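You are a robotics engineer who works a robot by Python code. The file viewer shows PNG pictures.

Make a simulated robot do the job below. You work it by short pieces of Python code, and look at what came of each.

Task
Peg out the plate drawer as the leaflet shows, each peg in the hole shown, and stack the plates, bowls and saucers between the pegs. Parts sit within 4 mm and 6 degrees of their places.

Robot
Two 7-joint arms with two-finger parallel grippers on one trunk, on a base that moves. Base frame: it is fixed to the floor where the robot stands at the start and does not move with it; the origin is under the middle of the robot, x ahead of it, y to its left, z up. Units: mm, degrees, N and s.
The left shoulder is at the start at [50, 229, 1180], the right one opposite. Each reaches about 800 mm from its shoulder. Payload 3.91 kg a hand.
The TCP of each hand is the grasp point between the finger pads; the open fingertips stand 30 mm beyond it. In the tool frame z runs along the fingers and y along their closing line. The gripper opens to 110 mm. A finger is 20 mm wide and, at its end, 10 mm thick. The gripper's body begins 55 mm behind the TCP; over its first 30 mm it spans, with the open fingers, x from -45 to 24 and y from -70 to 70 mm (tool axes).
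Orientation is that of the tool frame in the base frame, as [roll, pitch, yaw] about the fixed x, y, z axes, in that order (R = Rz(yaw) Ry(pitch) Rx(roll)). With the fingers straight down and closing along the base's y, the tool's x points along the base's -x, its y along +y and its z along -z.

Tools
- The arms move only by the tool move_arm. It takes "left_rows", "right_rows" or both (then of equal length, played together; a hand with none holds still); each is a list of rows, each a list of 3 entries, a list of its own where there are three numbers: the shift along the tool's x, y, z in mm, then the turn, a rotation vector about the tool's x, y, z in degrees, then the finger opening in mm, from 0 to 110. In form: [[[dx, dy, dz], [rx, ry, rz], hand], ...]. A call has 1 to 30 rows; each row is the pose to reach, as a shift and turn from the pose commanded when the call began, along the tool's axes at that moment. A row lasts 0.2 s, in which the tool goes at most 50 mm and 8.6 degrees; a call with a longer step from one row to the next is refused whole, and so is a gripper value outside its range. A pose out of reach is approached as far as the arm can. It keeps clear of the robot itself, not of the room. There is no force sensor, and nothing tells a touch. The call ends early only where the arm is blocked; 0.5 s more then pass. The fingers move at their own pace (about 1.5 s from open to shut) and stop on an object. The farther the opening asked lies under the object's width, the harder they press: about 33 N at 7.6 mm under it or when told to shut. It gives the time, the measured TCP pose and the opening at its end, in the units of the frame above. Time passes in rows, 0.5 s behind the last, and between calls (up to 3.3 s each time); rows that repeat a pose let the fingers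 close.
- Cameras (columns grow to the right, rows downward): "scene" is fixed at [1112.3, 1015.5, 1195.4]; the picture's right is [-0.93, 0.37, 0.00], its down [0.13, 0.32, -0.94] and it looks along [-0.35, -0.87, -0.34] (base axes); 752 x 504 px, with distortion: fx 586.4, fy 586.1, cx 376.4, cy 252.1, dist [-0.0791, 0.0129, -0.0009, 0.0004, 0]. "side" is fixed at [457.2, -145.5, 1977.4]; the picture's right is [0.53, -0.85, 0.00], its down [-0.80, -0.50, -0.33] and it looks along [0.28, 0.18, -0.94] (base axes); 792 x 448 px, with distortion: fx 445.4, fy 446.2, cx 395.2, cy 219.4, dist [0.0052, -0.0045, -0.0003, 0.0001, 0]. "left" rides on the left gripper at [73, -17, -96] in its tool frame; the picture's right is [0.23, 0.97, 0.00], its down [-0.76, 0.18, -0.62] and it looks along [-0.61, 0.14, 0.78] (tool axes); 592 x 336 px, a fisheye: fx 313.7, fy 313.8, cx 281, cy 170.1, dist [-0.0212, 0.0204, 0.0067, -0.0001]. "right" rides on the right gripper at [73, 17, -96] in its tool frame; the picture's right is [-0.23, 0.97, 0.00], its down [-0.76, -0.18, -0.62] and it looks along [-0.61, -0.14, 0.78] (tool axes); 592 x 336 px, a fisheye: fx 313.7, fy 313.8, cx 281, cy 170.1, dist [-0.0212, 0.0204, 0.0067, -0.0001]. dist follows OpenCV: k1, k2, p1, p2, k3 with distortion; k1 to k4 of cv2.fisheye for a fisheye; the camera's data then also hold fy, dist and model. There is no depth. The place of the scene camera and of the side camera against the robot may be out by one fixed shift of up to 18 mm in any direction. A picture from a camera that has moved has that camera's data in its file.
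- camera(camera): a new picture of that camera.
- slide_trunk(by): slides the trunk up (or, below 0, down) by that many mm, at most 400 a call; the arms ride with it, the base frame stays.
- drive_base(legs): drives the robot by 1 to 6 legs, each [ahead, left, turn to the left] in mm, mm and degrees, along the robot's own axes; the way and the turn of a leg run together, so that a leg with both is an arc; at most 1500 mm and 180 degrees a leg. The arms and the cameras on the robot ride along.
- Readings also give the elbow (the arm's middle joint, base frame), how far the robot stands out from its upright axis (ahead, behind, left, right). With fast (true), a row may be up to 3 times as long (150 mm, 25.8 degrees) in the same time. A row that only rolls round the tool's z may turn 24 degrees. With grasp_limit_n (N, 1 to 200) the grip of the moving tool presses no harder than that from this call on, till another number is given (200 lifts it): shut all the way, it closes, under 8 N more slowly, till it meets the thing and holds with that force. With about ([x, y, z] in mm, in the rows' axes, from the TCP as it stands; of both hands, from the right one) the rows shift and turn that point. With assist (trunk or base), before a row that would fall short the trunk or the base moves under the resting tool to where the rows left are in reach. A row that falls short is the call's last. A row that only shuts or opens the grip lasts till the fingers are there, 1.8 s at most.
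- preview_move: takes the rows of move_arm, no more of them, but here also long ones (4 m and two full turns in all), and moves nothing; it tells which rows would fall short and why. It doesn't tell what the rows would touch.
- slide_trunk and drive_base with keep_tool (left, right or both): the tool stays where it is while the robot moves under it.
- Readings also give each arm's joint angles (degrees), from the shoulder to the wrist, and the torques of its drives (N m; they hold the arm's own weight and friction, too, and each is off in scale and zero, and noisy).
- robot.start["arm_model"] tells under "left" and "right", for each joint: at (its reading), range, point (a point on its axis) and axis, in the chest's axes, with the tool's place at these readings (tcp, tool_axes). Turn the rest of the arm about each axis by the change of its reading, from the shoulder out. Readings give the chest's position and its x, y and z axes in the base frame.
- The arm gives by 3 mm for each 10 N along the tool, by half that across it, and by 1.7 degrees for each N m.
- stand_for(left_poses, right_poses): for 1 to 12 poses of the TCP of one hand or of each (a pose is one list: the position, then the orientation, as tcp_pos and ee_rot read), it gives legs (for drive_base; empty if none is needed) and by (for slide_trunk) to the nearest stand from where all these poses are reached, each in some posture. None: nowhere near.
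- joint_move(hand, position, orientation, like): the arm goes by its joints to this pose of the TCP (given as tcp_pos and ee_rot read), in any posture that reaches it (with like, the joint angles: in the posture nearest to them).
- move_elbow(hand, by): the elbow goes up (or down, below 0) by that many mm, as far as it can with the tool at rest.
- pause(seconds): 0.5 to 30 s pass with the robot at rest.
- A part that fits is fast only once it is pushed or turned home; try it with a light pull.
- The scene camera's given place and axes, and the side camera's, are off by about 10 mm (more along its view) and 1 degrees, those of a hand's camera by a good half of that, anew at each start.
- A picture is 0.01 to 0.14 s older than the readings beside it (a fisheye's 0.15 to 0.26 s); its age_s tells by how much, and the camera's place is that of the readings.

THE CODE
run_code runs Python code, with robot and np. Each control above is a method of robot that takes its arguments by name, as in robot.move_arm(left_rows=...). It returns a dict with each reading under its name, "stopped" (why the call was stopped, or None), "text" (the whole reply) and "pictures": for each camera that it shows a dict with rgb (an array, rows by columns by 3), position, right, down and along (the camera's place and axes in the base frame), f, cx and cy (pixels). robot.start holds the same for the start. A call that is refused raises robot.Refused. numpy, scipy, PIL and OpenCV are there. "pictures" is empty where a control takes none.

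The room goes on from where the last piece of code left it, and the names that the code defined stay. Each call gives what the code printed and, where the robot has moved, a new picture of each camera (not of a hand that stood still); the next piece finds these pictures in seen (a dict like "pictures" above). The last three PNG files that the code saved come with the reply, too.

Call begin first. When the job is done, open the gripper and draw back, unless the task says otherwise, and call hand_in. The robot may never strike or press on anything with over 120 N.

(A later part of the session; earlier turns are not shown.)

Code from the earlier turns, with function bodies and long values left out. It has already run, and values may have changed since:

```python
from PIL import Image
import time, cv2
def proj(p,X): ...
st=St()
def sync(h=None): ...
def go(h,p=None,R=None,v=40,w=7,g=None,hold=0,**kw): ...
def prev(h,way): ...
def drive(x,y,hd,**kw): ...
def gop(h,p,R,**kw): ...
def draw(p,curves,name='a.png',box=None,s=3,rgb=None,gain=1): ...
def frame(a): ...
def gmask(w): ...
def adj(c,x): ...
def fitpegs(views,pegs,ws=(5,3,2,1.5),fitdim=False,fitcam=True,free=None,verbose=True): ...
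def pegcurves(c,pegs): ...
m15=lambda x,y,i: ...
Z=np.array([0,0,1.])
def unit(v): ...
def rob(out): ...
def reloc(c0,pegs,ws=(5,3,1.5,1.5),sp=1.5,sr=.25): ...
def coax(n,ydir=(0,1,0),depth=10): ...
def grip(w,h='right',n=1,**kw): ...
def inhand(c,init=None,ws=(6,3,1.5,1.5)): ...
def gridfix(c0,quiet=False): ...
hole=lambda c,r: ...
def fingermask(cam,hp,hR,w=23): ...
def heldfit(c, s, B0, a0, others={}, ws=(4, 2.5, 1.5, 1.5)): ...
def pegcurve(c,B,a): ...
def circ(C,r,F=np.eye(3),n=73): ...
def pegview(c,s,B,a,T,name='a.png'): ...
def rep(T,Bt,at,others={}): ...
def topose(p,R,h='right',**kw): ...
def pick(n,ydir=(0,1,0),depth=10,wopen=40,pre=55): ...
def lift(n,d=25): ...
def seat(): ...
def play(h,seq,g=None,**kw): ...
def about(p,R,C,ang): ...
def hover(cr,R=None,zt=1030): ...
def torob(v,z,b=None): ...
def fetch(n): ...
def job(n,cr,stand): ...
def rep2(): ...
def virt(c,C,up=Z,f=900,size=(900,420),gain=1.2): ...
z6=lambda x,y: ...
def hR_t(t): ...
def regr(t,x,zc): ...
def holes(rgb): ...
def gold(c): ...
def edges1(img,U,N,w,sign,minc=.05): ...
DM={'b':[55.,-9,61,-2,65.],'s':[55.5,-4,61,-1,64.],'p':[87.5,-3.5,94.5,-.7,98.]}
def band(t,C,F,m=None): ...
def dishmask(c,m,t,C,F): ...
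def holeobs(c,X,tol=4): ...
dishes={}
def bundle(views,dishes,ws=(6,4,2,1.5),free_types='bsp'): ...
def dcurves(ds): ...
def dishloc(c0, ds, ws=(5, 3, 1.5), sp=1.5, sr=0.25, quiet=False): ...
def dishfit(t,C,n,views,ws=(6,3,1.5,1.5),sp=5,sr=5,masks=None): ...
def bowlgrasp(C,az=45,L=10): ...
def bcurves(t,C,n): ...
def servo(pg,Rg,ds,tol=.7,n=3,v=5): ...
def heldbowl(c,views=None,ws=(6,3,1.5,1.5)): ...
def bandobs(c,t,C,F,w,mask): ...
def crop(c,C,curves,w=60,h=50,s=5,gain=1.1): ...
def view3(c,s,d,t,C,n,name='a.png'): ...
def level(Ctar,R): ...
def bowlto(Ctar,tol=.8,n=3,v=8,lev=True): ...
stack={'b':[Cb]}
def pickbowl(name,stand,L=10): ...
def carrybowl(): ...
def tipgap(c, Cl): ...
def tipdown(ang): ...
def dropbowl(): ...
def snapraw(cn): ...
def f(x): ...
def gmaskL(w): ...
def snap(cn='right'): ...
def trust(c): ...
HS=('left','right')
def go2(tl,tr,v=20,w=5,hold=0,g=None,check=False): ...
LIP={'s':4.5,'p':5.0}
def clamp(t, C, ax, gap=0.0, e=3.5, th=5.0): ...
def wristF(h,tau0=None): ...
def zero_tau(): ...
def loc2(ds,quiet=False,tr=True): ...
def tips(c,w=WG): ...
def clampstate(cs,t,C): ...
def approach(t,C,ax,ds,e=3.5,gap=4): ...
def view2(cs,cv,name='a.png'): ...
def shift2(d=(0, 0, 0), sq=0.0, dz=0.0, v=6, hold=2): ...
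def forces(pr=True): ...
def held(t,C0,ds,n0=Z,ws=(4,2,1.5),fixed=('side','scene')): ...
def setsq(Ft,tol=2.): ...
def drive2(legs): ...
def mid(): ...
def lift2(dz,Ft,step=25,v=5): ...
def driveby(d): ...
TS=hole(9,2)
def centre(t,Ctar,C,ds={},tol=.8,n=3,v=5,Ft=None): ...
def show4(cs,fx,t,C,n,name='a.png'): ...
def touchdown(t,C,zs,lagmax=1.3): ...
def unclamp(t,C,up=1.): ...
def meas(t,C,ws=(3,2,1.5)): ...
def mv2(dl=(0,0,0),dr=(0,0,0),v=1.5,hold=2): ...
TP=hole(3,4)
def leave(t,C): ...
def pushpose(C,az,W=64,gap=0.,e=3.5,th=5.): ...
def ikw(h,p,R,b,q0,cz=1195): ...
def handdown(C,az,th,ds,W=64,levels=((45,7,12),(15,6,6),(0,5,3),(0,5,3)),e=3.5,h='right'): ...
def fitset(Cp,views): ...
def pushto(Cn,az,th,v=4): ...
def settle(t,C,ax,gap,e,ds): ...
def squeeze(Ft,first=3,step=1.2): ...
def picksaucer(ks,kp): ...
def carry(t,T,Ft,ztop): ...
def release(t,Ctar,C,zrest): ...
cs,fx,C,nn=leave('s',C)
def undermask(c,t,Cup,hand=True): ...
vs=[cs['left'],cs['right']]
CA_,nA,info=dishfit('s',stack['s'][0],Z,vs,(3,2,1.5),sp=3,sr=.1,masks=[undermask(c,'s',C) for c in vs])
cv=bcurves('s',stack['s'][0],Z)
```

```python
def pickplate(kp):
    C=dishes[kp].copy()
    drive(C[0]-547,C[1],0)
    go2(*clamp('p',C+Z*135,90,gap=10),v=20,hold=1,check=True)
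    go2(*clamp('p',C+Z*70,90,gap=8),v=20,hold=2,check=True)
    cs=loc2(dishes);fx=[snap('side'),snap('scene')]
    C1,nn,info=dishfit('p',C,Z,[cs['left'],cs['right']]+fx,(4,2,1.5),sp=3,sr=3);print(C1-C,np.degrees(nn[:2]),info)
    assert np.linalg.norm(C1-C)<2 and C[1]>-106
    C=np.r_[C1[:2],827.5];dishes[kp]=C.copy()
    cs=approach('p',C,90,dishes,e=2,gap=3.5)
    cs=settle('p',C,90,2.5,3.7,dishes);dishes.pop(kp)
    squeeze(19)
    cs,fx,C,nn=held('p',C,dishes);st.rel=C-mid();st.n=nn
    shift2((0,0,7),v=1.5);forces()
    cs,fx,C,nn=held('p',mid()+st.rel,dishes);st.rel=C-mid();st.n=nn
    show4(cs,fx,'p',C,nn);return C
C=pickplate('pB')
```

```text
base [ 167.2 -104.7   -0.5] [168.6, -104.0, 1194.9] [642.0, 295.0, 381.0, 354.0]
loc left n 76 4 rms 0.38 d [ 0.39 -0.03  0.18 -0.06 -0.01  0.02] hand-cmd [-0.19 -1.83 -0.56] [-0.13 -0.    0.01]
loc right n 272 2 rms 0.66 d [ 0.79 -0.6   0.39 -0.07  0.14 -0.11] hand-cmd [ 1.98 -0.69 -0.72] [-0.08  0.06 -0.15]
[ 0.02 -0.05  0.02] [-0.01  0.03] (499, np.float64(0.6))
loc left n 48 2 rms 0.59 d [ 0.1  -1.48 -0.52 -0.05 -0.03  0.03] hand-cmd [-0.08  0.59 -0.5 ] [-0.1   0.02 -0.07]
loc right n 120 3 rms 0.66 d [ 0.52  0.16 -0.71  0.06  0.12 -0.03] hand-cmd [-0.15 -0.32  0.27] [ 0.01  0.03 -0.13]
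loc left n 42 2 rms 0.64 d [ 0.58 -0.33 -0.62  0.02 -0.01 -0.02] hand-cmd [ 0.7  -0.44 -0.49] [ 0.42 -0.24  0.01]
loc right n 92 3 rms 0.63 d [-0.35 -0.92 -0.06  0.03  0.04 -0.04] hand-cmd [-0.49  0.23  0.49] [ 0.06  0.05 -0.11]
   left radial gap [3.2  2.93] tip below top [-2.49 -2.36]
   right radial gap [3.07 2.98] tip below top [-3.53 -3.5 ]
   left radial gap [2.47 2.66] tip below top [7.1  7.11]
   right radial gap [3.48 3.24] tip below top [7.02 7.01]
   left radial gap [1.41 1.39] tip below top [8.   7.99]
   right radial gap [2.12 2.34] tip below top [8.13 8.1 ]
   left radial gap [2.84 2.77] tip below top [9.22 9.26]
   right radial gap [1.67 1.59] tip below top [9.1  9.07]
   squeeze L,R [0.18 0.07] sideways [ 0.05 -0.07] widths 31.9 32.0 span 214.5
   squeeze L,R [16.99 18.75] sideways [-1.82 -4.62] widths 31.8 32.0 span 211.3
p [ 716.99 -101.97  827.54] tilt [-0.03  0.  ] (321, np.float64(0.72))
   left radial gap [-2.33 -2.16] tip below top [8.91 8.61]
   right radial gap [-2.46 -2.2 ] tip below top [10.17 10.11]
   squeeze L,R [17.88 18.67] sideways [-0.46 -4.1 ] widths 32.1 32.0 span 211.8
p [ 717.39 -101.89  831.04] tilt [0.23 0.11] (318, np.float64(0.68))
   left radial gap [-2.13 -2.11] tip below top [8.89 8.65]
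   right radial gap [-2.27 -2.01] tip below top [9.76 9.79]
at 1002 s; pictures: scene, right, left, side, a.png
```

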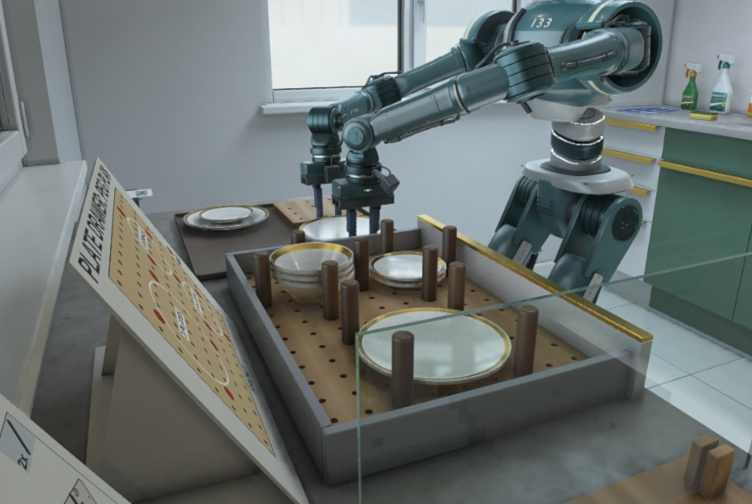

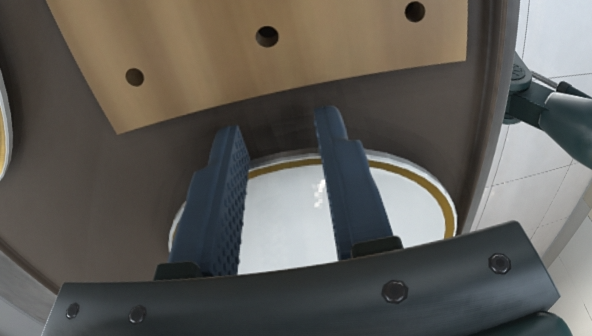

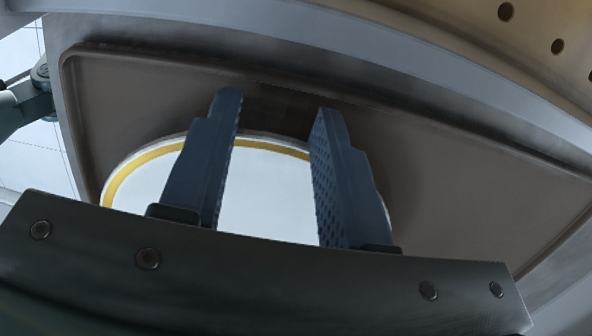

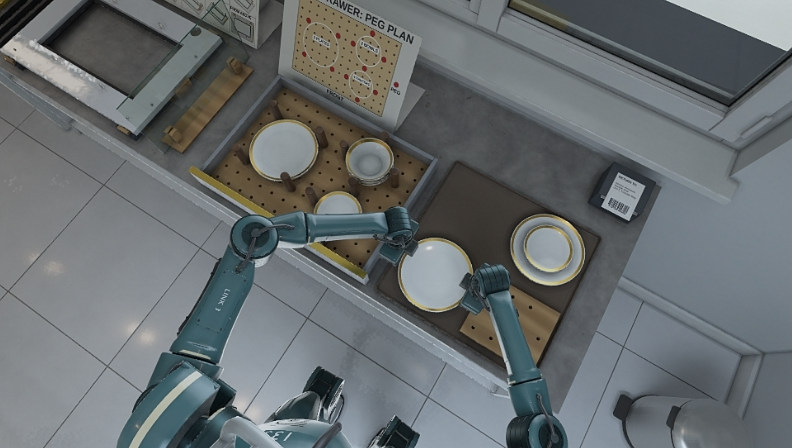

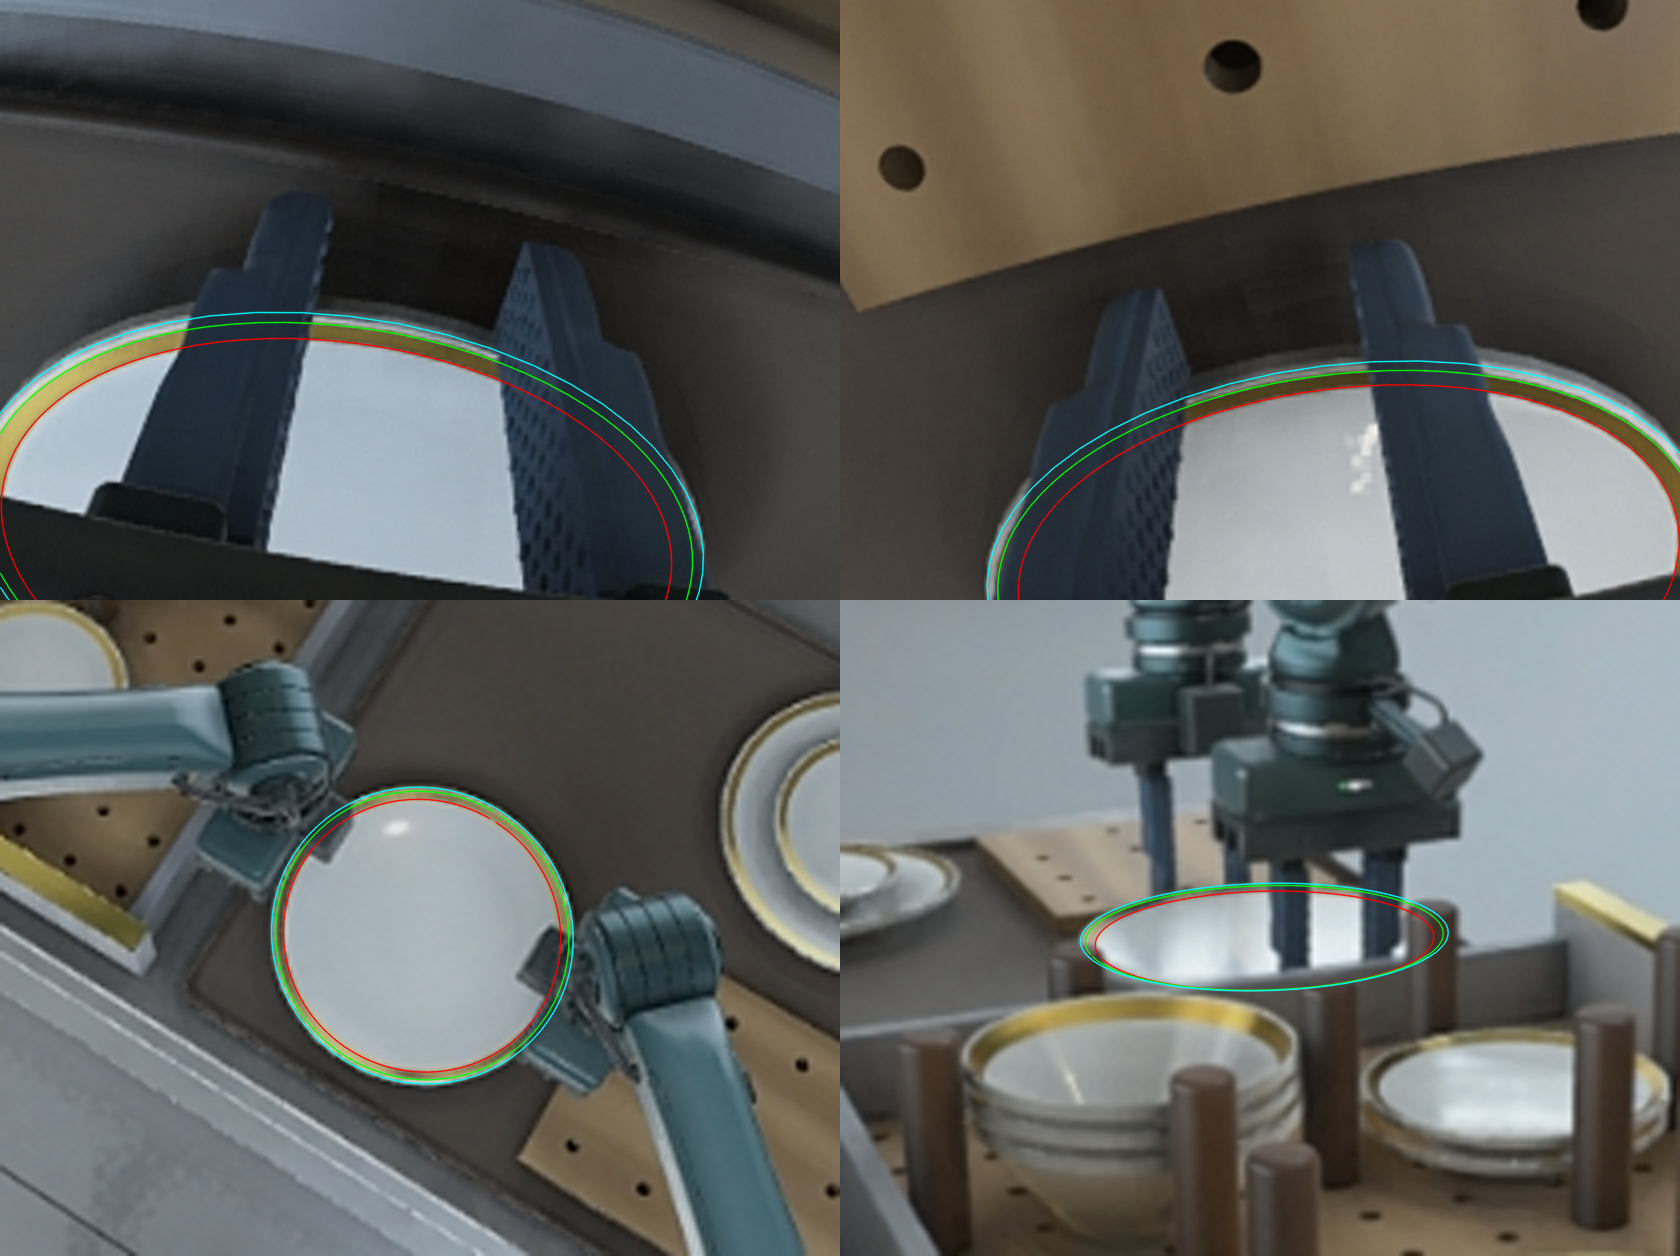

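```python
cs,fx,C,nn=carry('p',TP,20,952)
for z in (927,910,892,876,864):
    cs,fx,C,nn=centre('p',np.r_[TP[:2],z],C,Ft=19,tol=1.,v=4)
for h in HS: print(h,st.r[h+'_elbow'])
show4(cs,fx,'p',C,nn)
```

```text
squeeze L,R [17.94 19.18] sideways [ 0.29 -4.62] widths 32.1 32.0 span 210.2
   squeeze L,R [18.76 20.87] sideways [ 0.07 -4.98] widths 32.1 32.0 span 210.4
   squeeze L,R [19.29 21.39] sideways [-0.16 -4.86] widths 32.1 32.2 span 211.3
   squeeze L,R [18.47 21.08] sideways [-0.39 -4.89] widths 32.1 32.2 span 212.3
   squeeze L,R [19.37 22.08] sideways [-0.22 -5.3 ] widths 32.1 32.2 span 210.0
p [ 717.09 -101.69  952.37] tilt [-0.06  0.25] (311, np.float64(0.69))
   left radial gap [-2.3  -1.92] tip below top [9.   8.73]
   right radial gap [-2.32 -2.04] tip below top [9.66 9.7 ]
base [246.7 437.7  -0.4] turned -0.04
   squeeze L,R [19.87 22.9 ] sideways [-0.25 -5.95] widths 32.1 32.2 span 210.7
p [796.3  438.42 953.4 ] tilt [0.12 0.41] (243, np.float64(0.69))
   left radial gap [-2.63 -2.54] tip below top [9.94 9.73]
   right radial gap [-2.7  -2.46] tip below top [9.75 9.75]
off [ -2.59  -2.5  133.49]
  err [0.03 0.69 0.16] tilt [0.1  0.23] F 19.3 (258, np.float64(0.61)) holes [15, 16]
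   left radial gap [-2.37 -2.26] tip below top [9.26 9.06]
   right radial gap [-2.63 -2.43] tip below top [10.04 10.05]
  err [0.36 0.34 0.31] tilt [0.08 0.2 ] F 20.1 (238, np.float64(0.64)) holes [14, 17]
   left radial gap [-2.56 -2.42] tip below top [9.42 9.22]
   right radial gap [-2.55 -2.32] tip below top [9.83 9.86]
  err [-0.43 -0.22 -0.28] tilt [0.08 0.32] F 19.3 (225, np.float64(0.72)) holes [17, 17]
   left radial gap [-2.27 -2.16] tip below top [9.21 9.02]
   right radial gap [-2.72 -2.52] tip below top [9.91 9.92]
  err [-0.22 -0.12  0.01] tilt [0.1  0.69] F 18.9 (209, np.float64(0.76)) holes [14, 16]
   left radial gap [-2.48 -2.32] tip below top [10.04  9.82]
   right radial gap [-2.5  -2.27] tip below top [9.1  9.11]
  err [ 0.18  0.19 -0.54] tilt [0.25 0.65] F 19.1 (211, np.float64(0.76)) holes [12, 15]
   left radial gap [-2.53 -2.33] tip below top [10.    9.79]
   right radial gap [-2.49 -2.25] tip below top [9.09 9.12]
left [595.9, 756.0, 1169.7]
right [573.6, 123.1, 1094.4]
at 1022 s; pictures: scene, right, left, side, a.png
```

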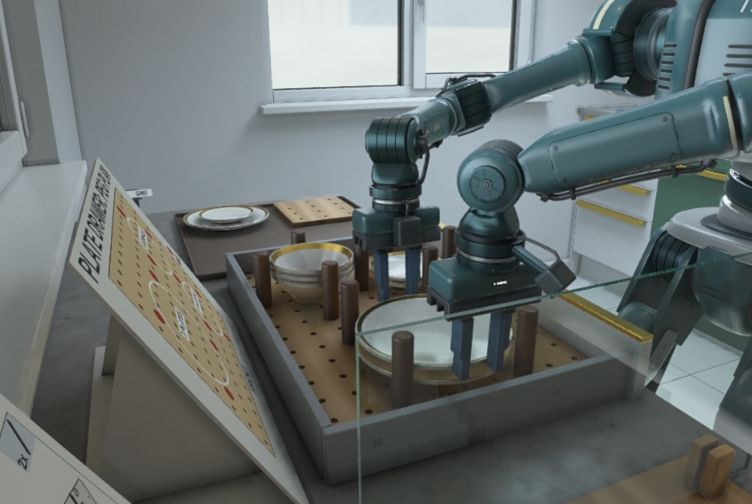

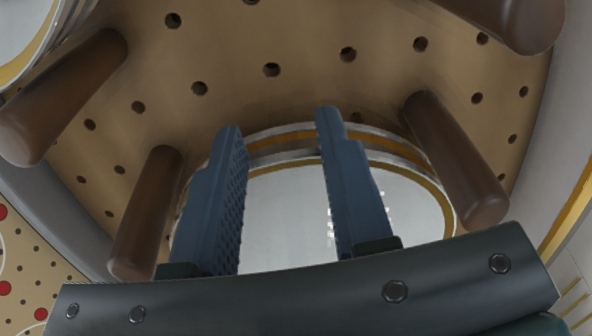

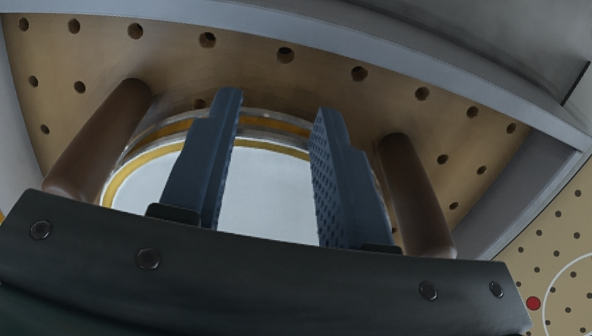

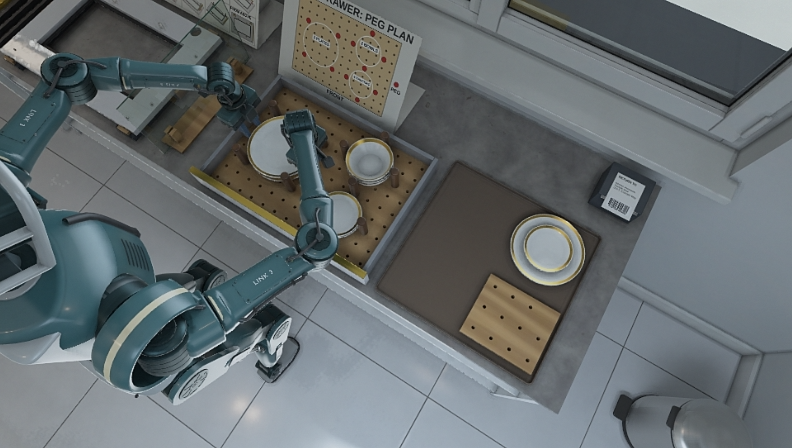

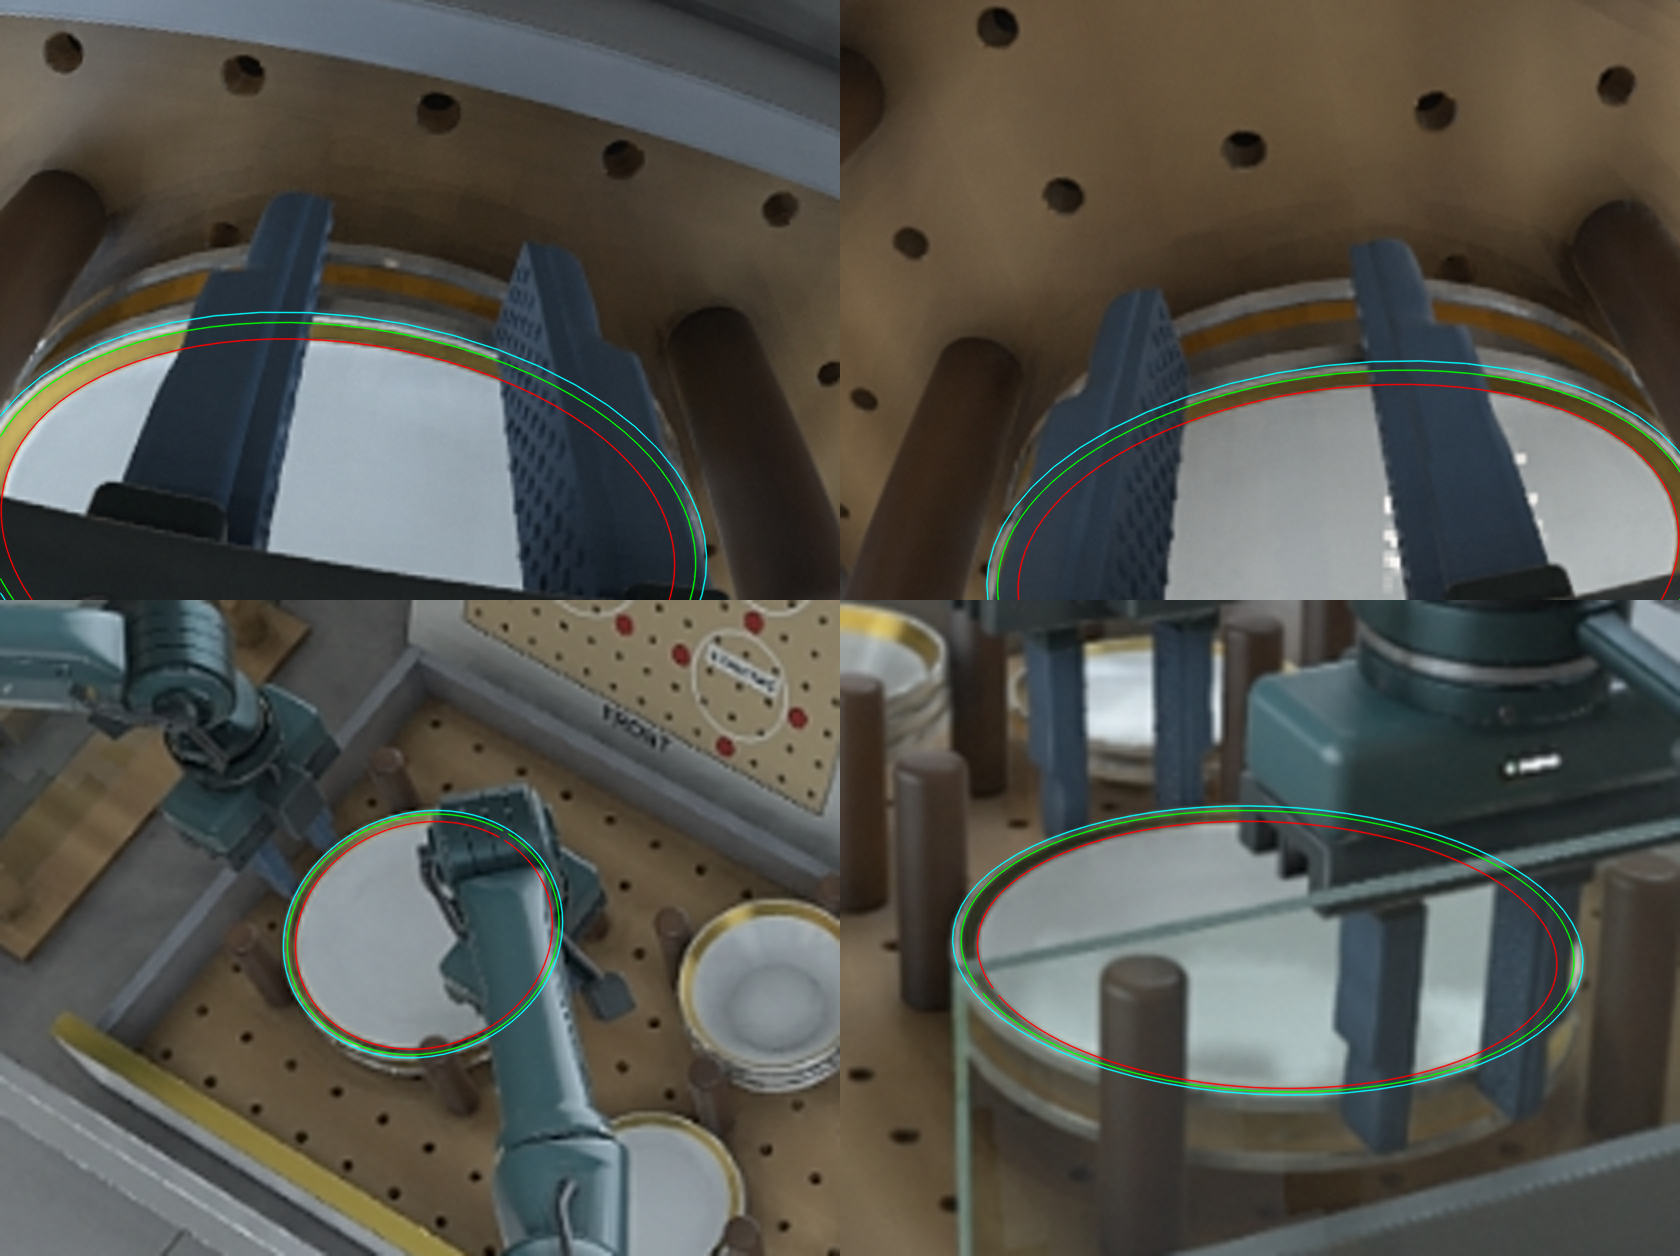

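```python
shift2(dz=1.5,v=1)
cs,fx,C,nn=touchdown('p',C,[859,857,855.5,854,852.5,851,849.5])
assert C[2]<857
cs,fx,C,nn=release('p',TP,C,C[2]-.2)
cs,fx,C,nn=leave('p',C);print(C-TP,np.degrees(nn[:2]));stack['p'].append(C);show4(cs,fx,'p',C,nn)
vs=[cs['left'],cs['right']]
CA_,nA,info=dishfit('p',stack['p'][0],Z,vs,(3,2,1.5),sp=3,sr=.1,masks=[undermask(c,'p',C) for c in vs]);print('under',CA_-TP,info)
```

```text
cmd 859 C [798.6  441.27 859.18] tilt [ 0.26 -0.09] F 18.6 tips [np.float64(850.5), np.float64(848.8)] t1 16.05 22.11
  cmd 857 C [798.85 441.16 857.07] tilt [0.21 0.09] F 18.8 tips [np.float64(848.2), np.float64(847.0)] t1 16.03 22.14
  cmd 855.5 C [798.6  441.22 856.27] tilt [ 0.21 -0.05] F 18.1 tips [np.float64(847.5), np.float64(846.0)] t1 15.64 21.81
  cmd 854 C [798.78 441.17 854.83] tilt [ 0.11 -0.06] F 18.3 tips [np.float64(846.3), np.float64(844.5)] t1 15.82 21.67
  cmd 852.5 C [798.94 441.45 854.64] tilt [0.05 0.  ] F 19.3 tips [np.float64(846.0), np.float64(844.5)] t1 15.46 19.55
   F 19.3 err [0.08 0.46 0.2 ] [0.03 0.09]
   F 16.4 err [0.11 0.42 0.2 ] [-0.02  0.08]
   F 11.2 err [-0.38  0.01  0.15] [-0.02 -0.02]
   F 9.7 err [-0.36 -0.14  0.14] [-0.06  0.04]
   F 5.4 err [-0.56 -0.66  0.14] [0.07 0.07]
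   F 3.1 err [-0.53 -0.48  0.15] [-0.02  0.08]
   F 2.2 err [-0.36 -0.22  0.07] [0.07 0.1 ]
   F 0.0 err [-0.25 -0.05  0.13] [-0.01  0.06]
   squeeze L,R [0.11 0.  ] sideways [0.18 0.  ] widths 31.8 32.1 span 221.8
   left radial gap [2.57 2.37] tip below top [7.66 7.55]
   right radial gap [1.36 1.38] tip below top [9.24 9.17]
released [-0.32 -0.14 34.62] [798.57 440.77 854.53] [-0.04  0.07]
[-0.38  0.1  34.63] [ 0.03 -0.05]
under [-0.7  -0.05 24.96] (16, np.float64(0.45))
at 1040 s; pictures: scene, right, left, side, a.png
```

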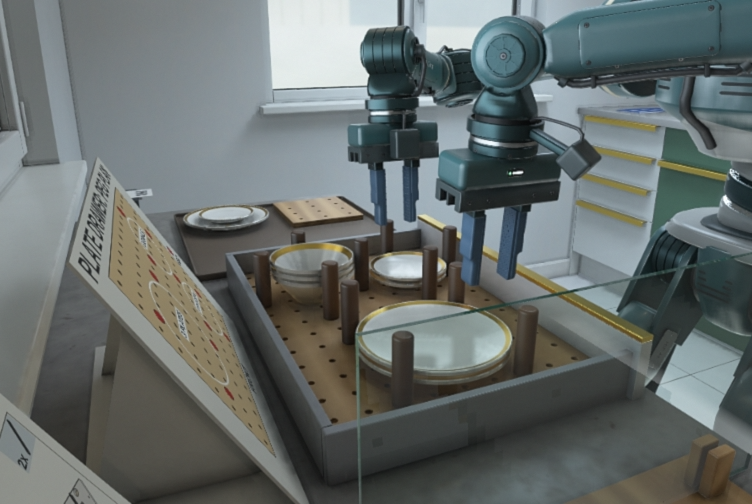

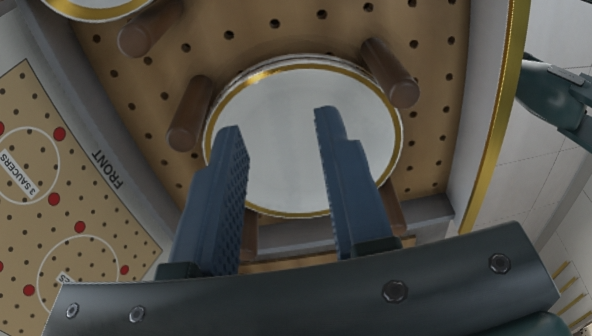

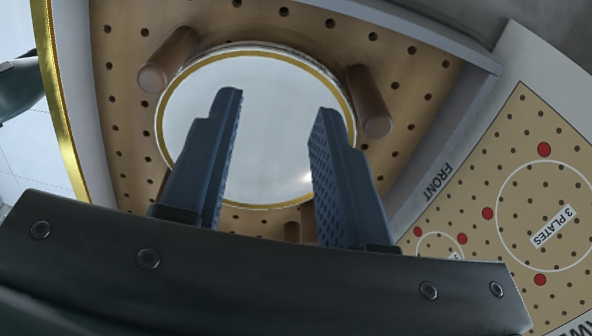

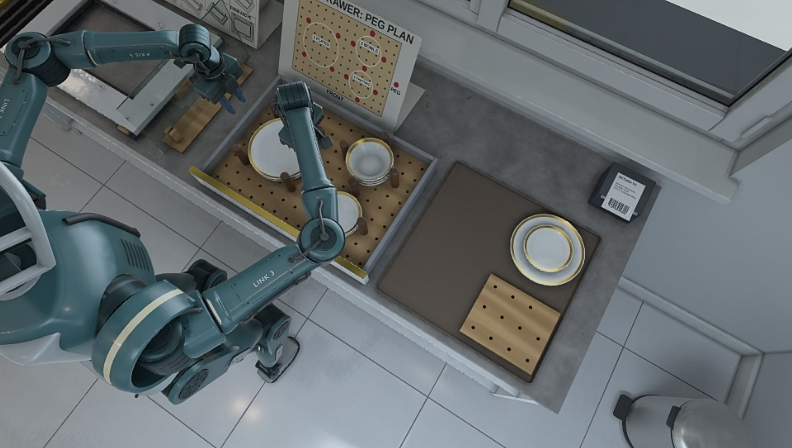

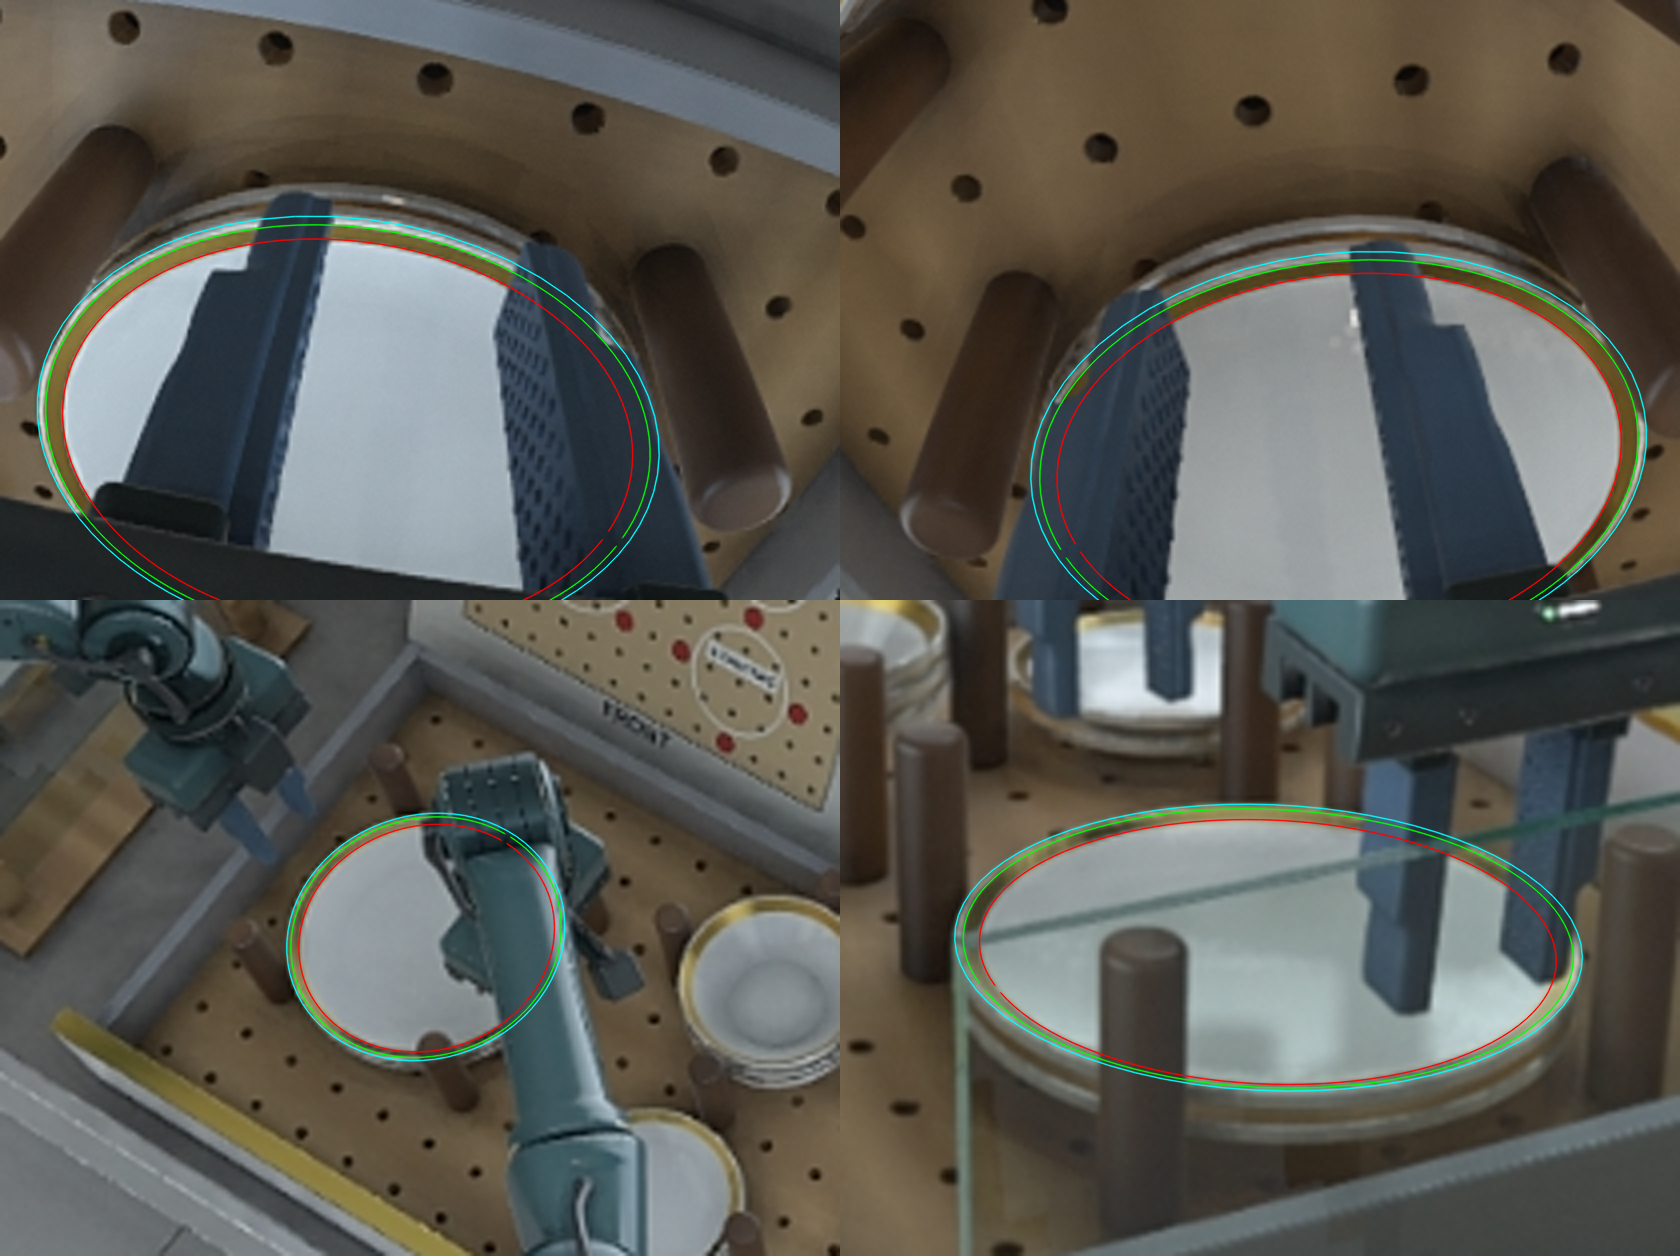

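```python
drive(245,-212,0)
drive(255,-200,45)
C=dishes['pC'].copy();sync('right')
print(prev('right',[pushpose(C+Z*120,90,gap=7,th=0),pushpose(C,90,gap=5,th=0),pushpose([930,-102,827.5],90,th=0)]))
gop('right',*pushpose([860,-150,827.5+135],120,gap=7,th=0),v=25,w=5,g=64)
gop('right',*pushpose(C+Z*110,90,gap=7,th=0),v=25,w=5,hold=2)
c=handdown(C,90,0,dishes);zero_tau()
print(st.r['right_joint angles'],st.r['right_elbow'],st.r['chest position'])
draw(c,bcurves('p',C,Z),'a.png',None,2.5);
```

```text
base [ 244.9 -219.5   -0.6] [245.8, -222.3, 1197.9] [607.0, 295.0, 414.0, 404.0]
base [ 256.5 -200.4   45.1] [257.0, -203.3, 1198.5] [607.0, 295.0, 414.0, 404.0]
every row is in reach
loc right n 333 11 rms 0.59 d [-0.29 -2.34  0.69  0.12  0.01 -0.2 ] hand-cmd [ 0.5  -2.78 -0.17] [ 0.18 -0.11 -0.2 ]
loc right n 161 8 rms 0.61 d [ 0.63 -0.7   0.15  0.01  0.02 -0.11] hand-cmd [ 0.65  1.05 -1.11] [ 0.02 -0.07 -0.08]
loc right n 113 5 rms 0.68 d [ 0.4  -1.27 -0.18  0.03  0.1  -0.12] hand-cmd [-0.36  0.22 -0.08] [ 0.07 -0.05 -0.07]
loc right n 98 4 rms 0.64 d [ 0.29 -0.89 -0.27  0.01  0.09 -0.09] hand-cmd [-0.21 -0.27  0.92] [-0.41  0.1  -0.07]
loc right n 99 3 rms 0.63 d [ 0.3  -0.38 -0.41  0.02  0.08 -0.12] hand-cmd [0.13 0.84 0.45] [ 0.04 -0.07  0.44]
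gap [4.12 3.71] tip z [819.42 819.5 ]
[45.6, 89.1, -76.1, 74.4, -81.7, 60.5, 117.8] [688.0, -529.9, 1185.6] [256.9, -203.1, 1198.5]
at 1060 s; pictures: scene, right, left, side, a.png
```

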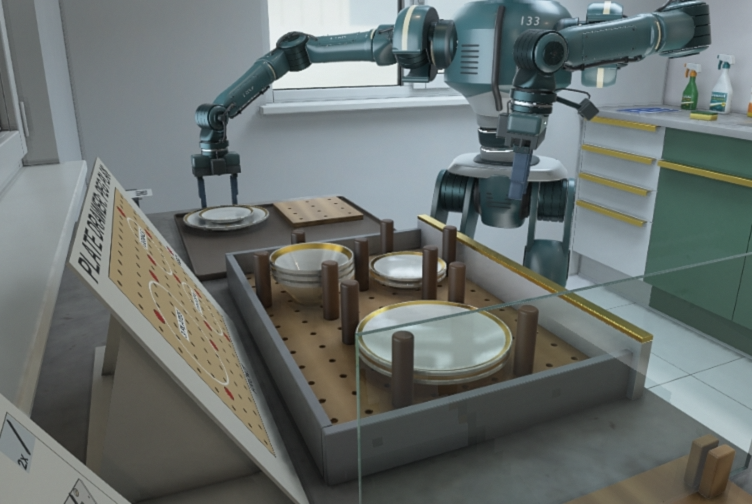

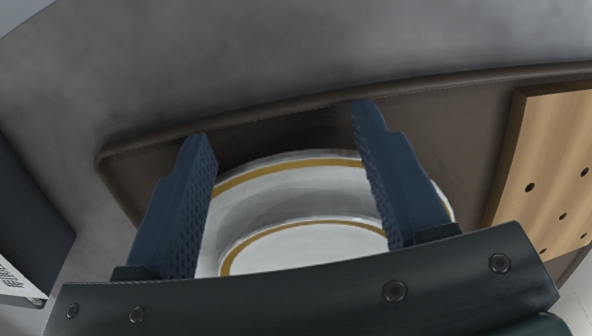

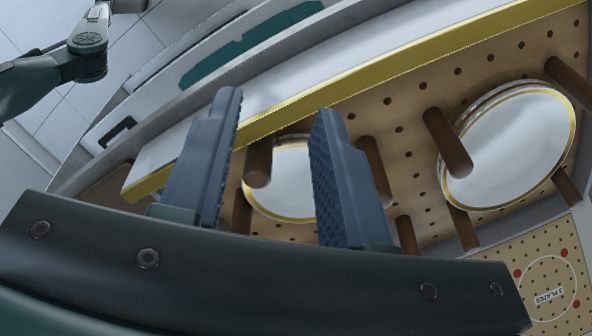

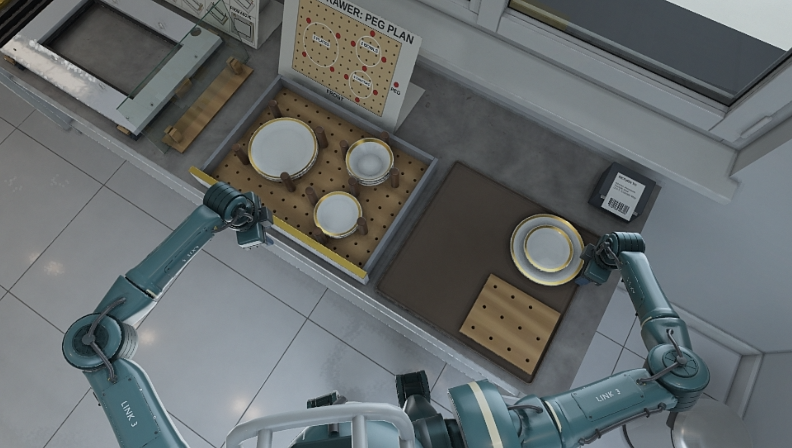

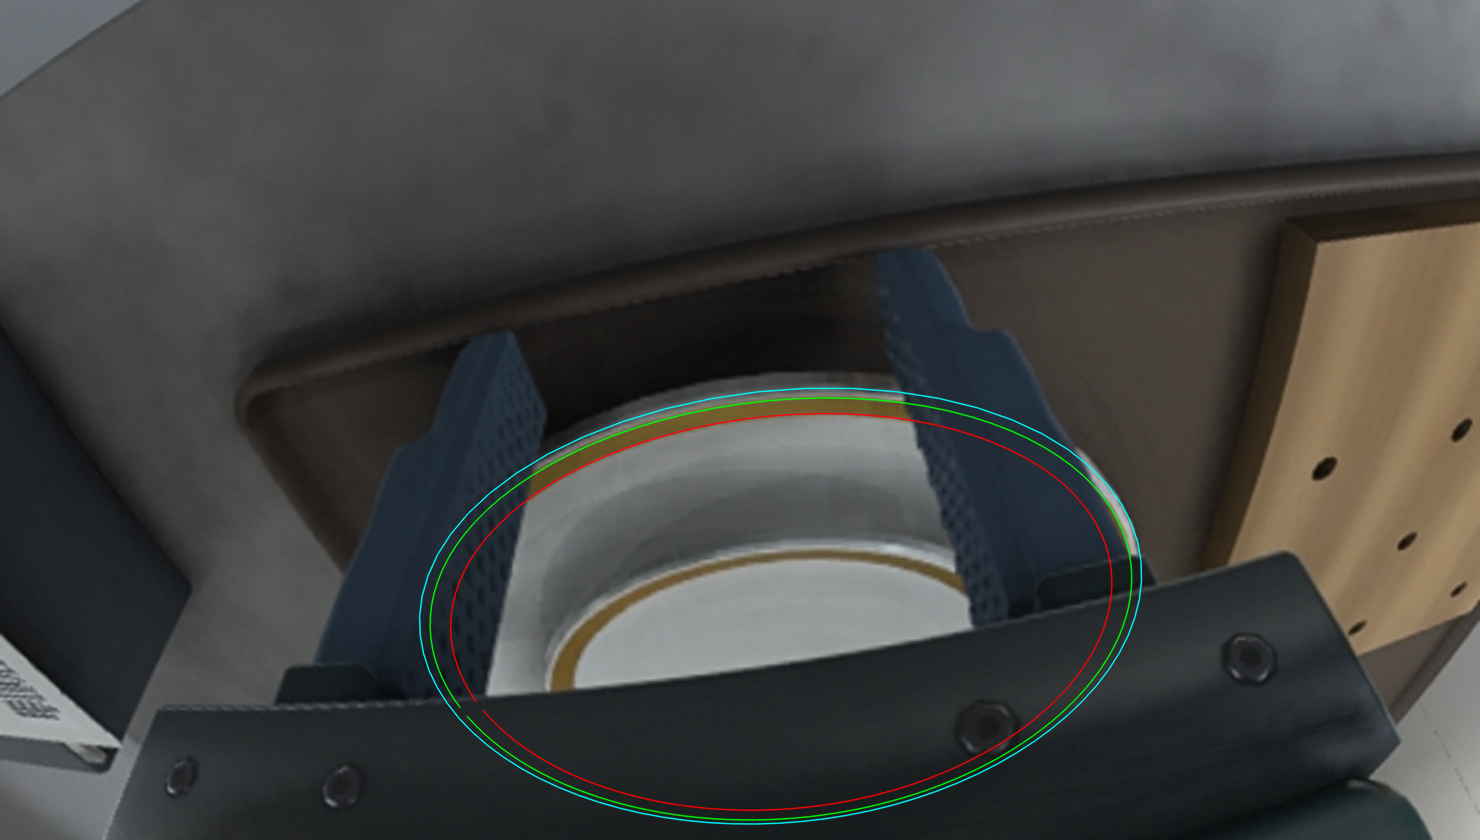

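```python
pC0=dishes.pop('pC');sC0=dishes.pop('sC')
gop('right',*pushpose(pC0+[0,8,0],90,64,2,3.5,0),v=2,hold=0)
def pushto(Cn,az,th,v=4,gap=-1.):
    gop('right',*pushpose(Cn,az,64,gap,3.5,th),v=v,hold=2)
    c=dishloc(snap('right'),dishes,quiet=True);fx=[snap('side'),snap('scene')]
    print('force',wristF('right'),'tips',tips(c,64)[:,2])
    Cp,Cs=fitset(np.array(Cn,float),[c]+fx);cv=bcurves('p',Cp,Z)+bcurves('s',Cs,Z)
    Image.fromarray(np.vstack([draw(c,cv,None,(0,60,592,300),2.5),np.hstack([crop(f_,Cp,cv,92,70,4) for f_ in fx]+[np.zeros((560,8,3),np.uint8)])])).save('a.png')
    assert np.hypot(*(Cp-Cn)[:2])<10
    return Cp,Cs
for y in (-270,-190,-102): Cp,Cs=pushto(np.array([928,y,827.5]),90,0,3.5)
p,R=st.cmd['right'];go('right',p+[0,-8,0],R,v=3,hold=1);go('right',p+[0,-8,20],R,v=6);go('right',p+[0,-8,100],R,v=20,hold=2)
c=dishloc(snap('right'),dishes);fx=[snap('side'),snap('scene')]
Cp,Cs=fitset(Cp,[c]+fx)
```

```text
force [0.2  2.54] tips [819.26 819.48]
plate [ 927.49 -269.42  828.01] [-0.18 -0.83] (306, np.float64(0.9)) saucer rel [-0.2 -1.8  6.7] [-0.05 -0.1 ] (380, np.float64(0.81))
force [1.12 2.55] tips [819.53 819.64]
plate [ 926.25 -190.18  827.79] [-0.21 -0.27] (290, np.float64(0.87)) saucer rel [-0.04 -3.8   6.52] [-0.41  0.36] (383, np.float64(0.8))
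force [-0.25  0.98] tips [818.83 818.93]
plate [ 925.91 -100.58  828.23] [ 0.05 -0.72] (272, np.float64(0.89)) saucer rel [ 0.08 -6.27  6.3 ] [0.07 0.3 ] (383, np.float64(0.78))
loc right n 0 0 rms 0.0 d [0. 0. 0. 0. 0. 0.] hand-cmd [-1.98  2.1   0.81] [ 0.05 -0.06  0.54]
plate [ 925.17 -100.16  827.48] [0.15 0.29] (442, np.float64(0.84)) saucer rel [ 0.09 -6.16  7.45] [0.02 0.5 ] (523, np.float64(0.79))
at 1080 s; pictures: scene, right, side, a.png
```

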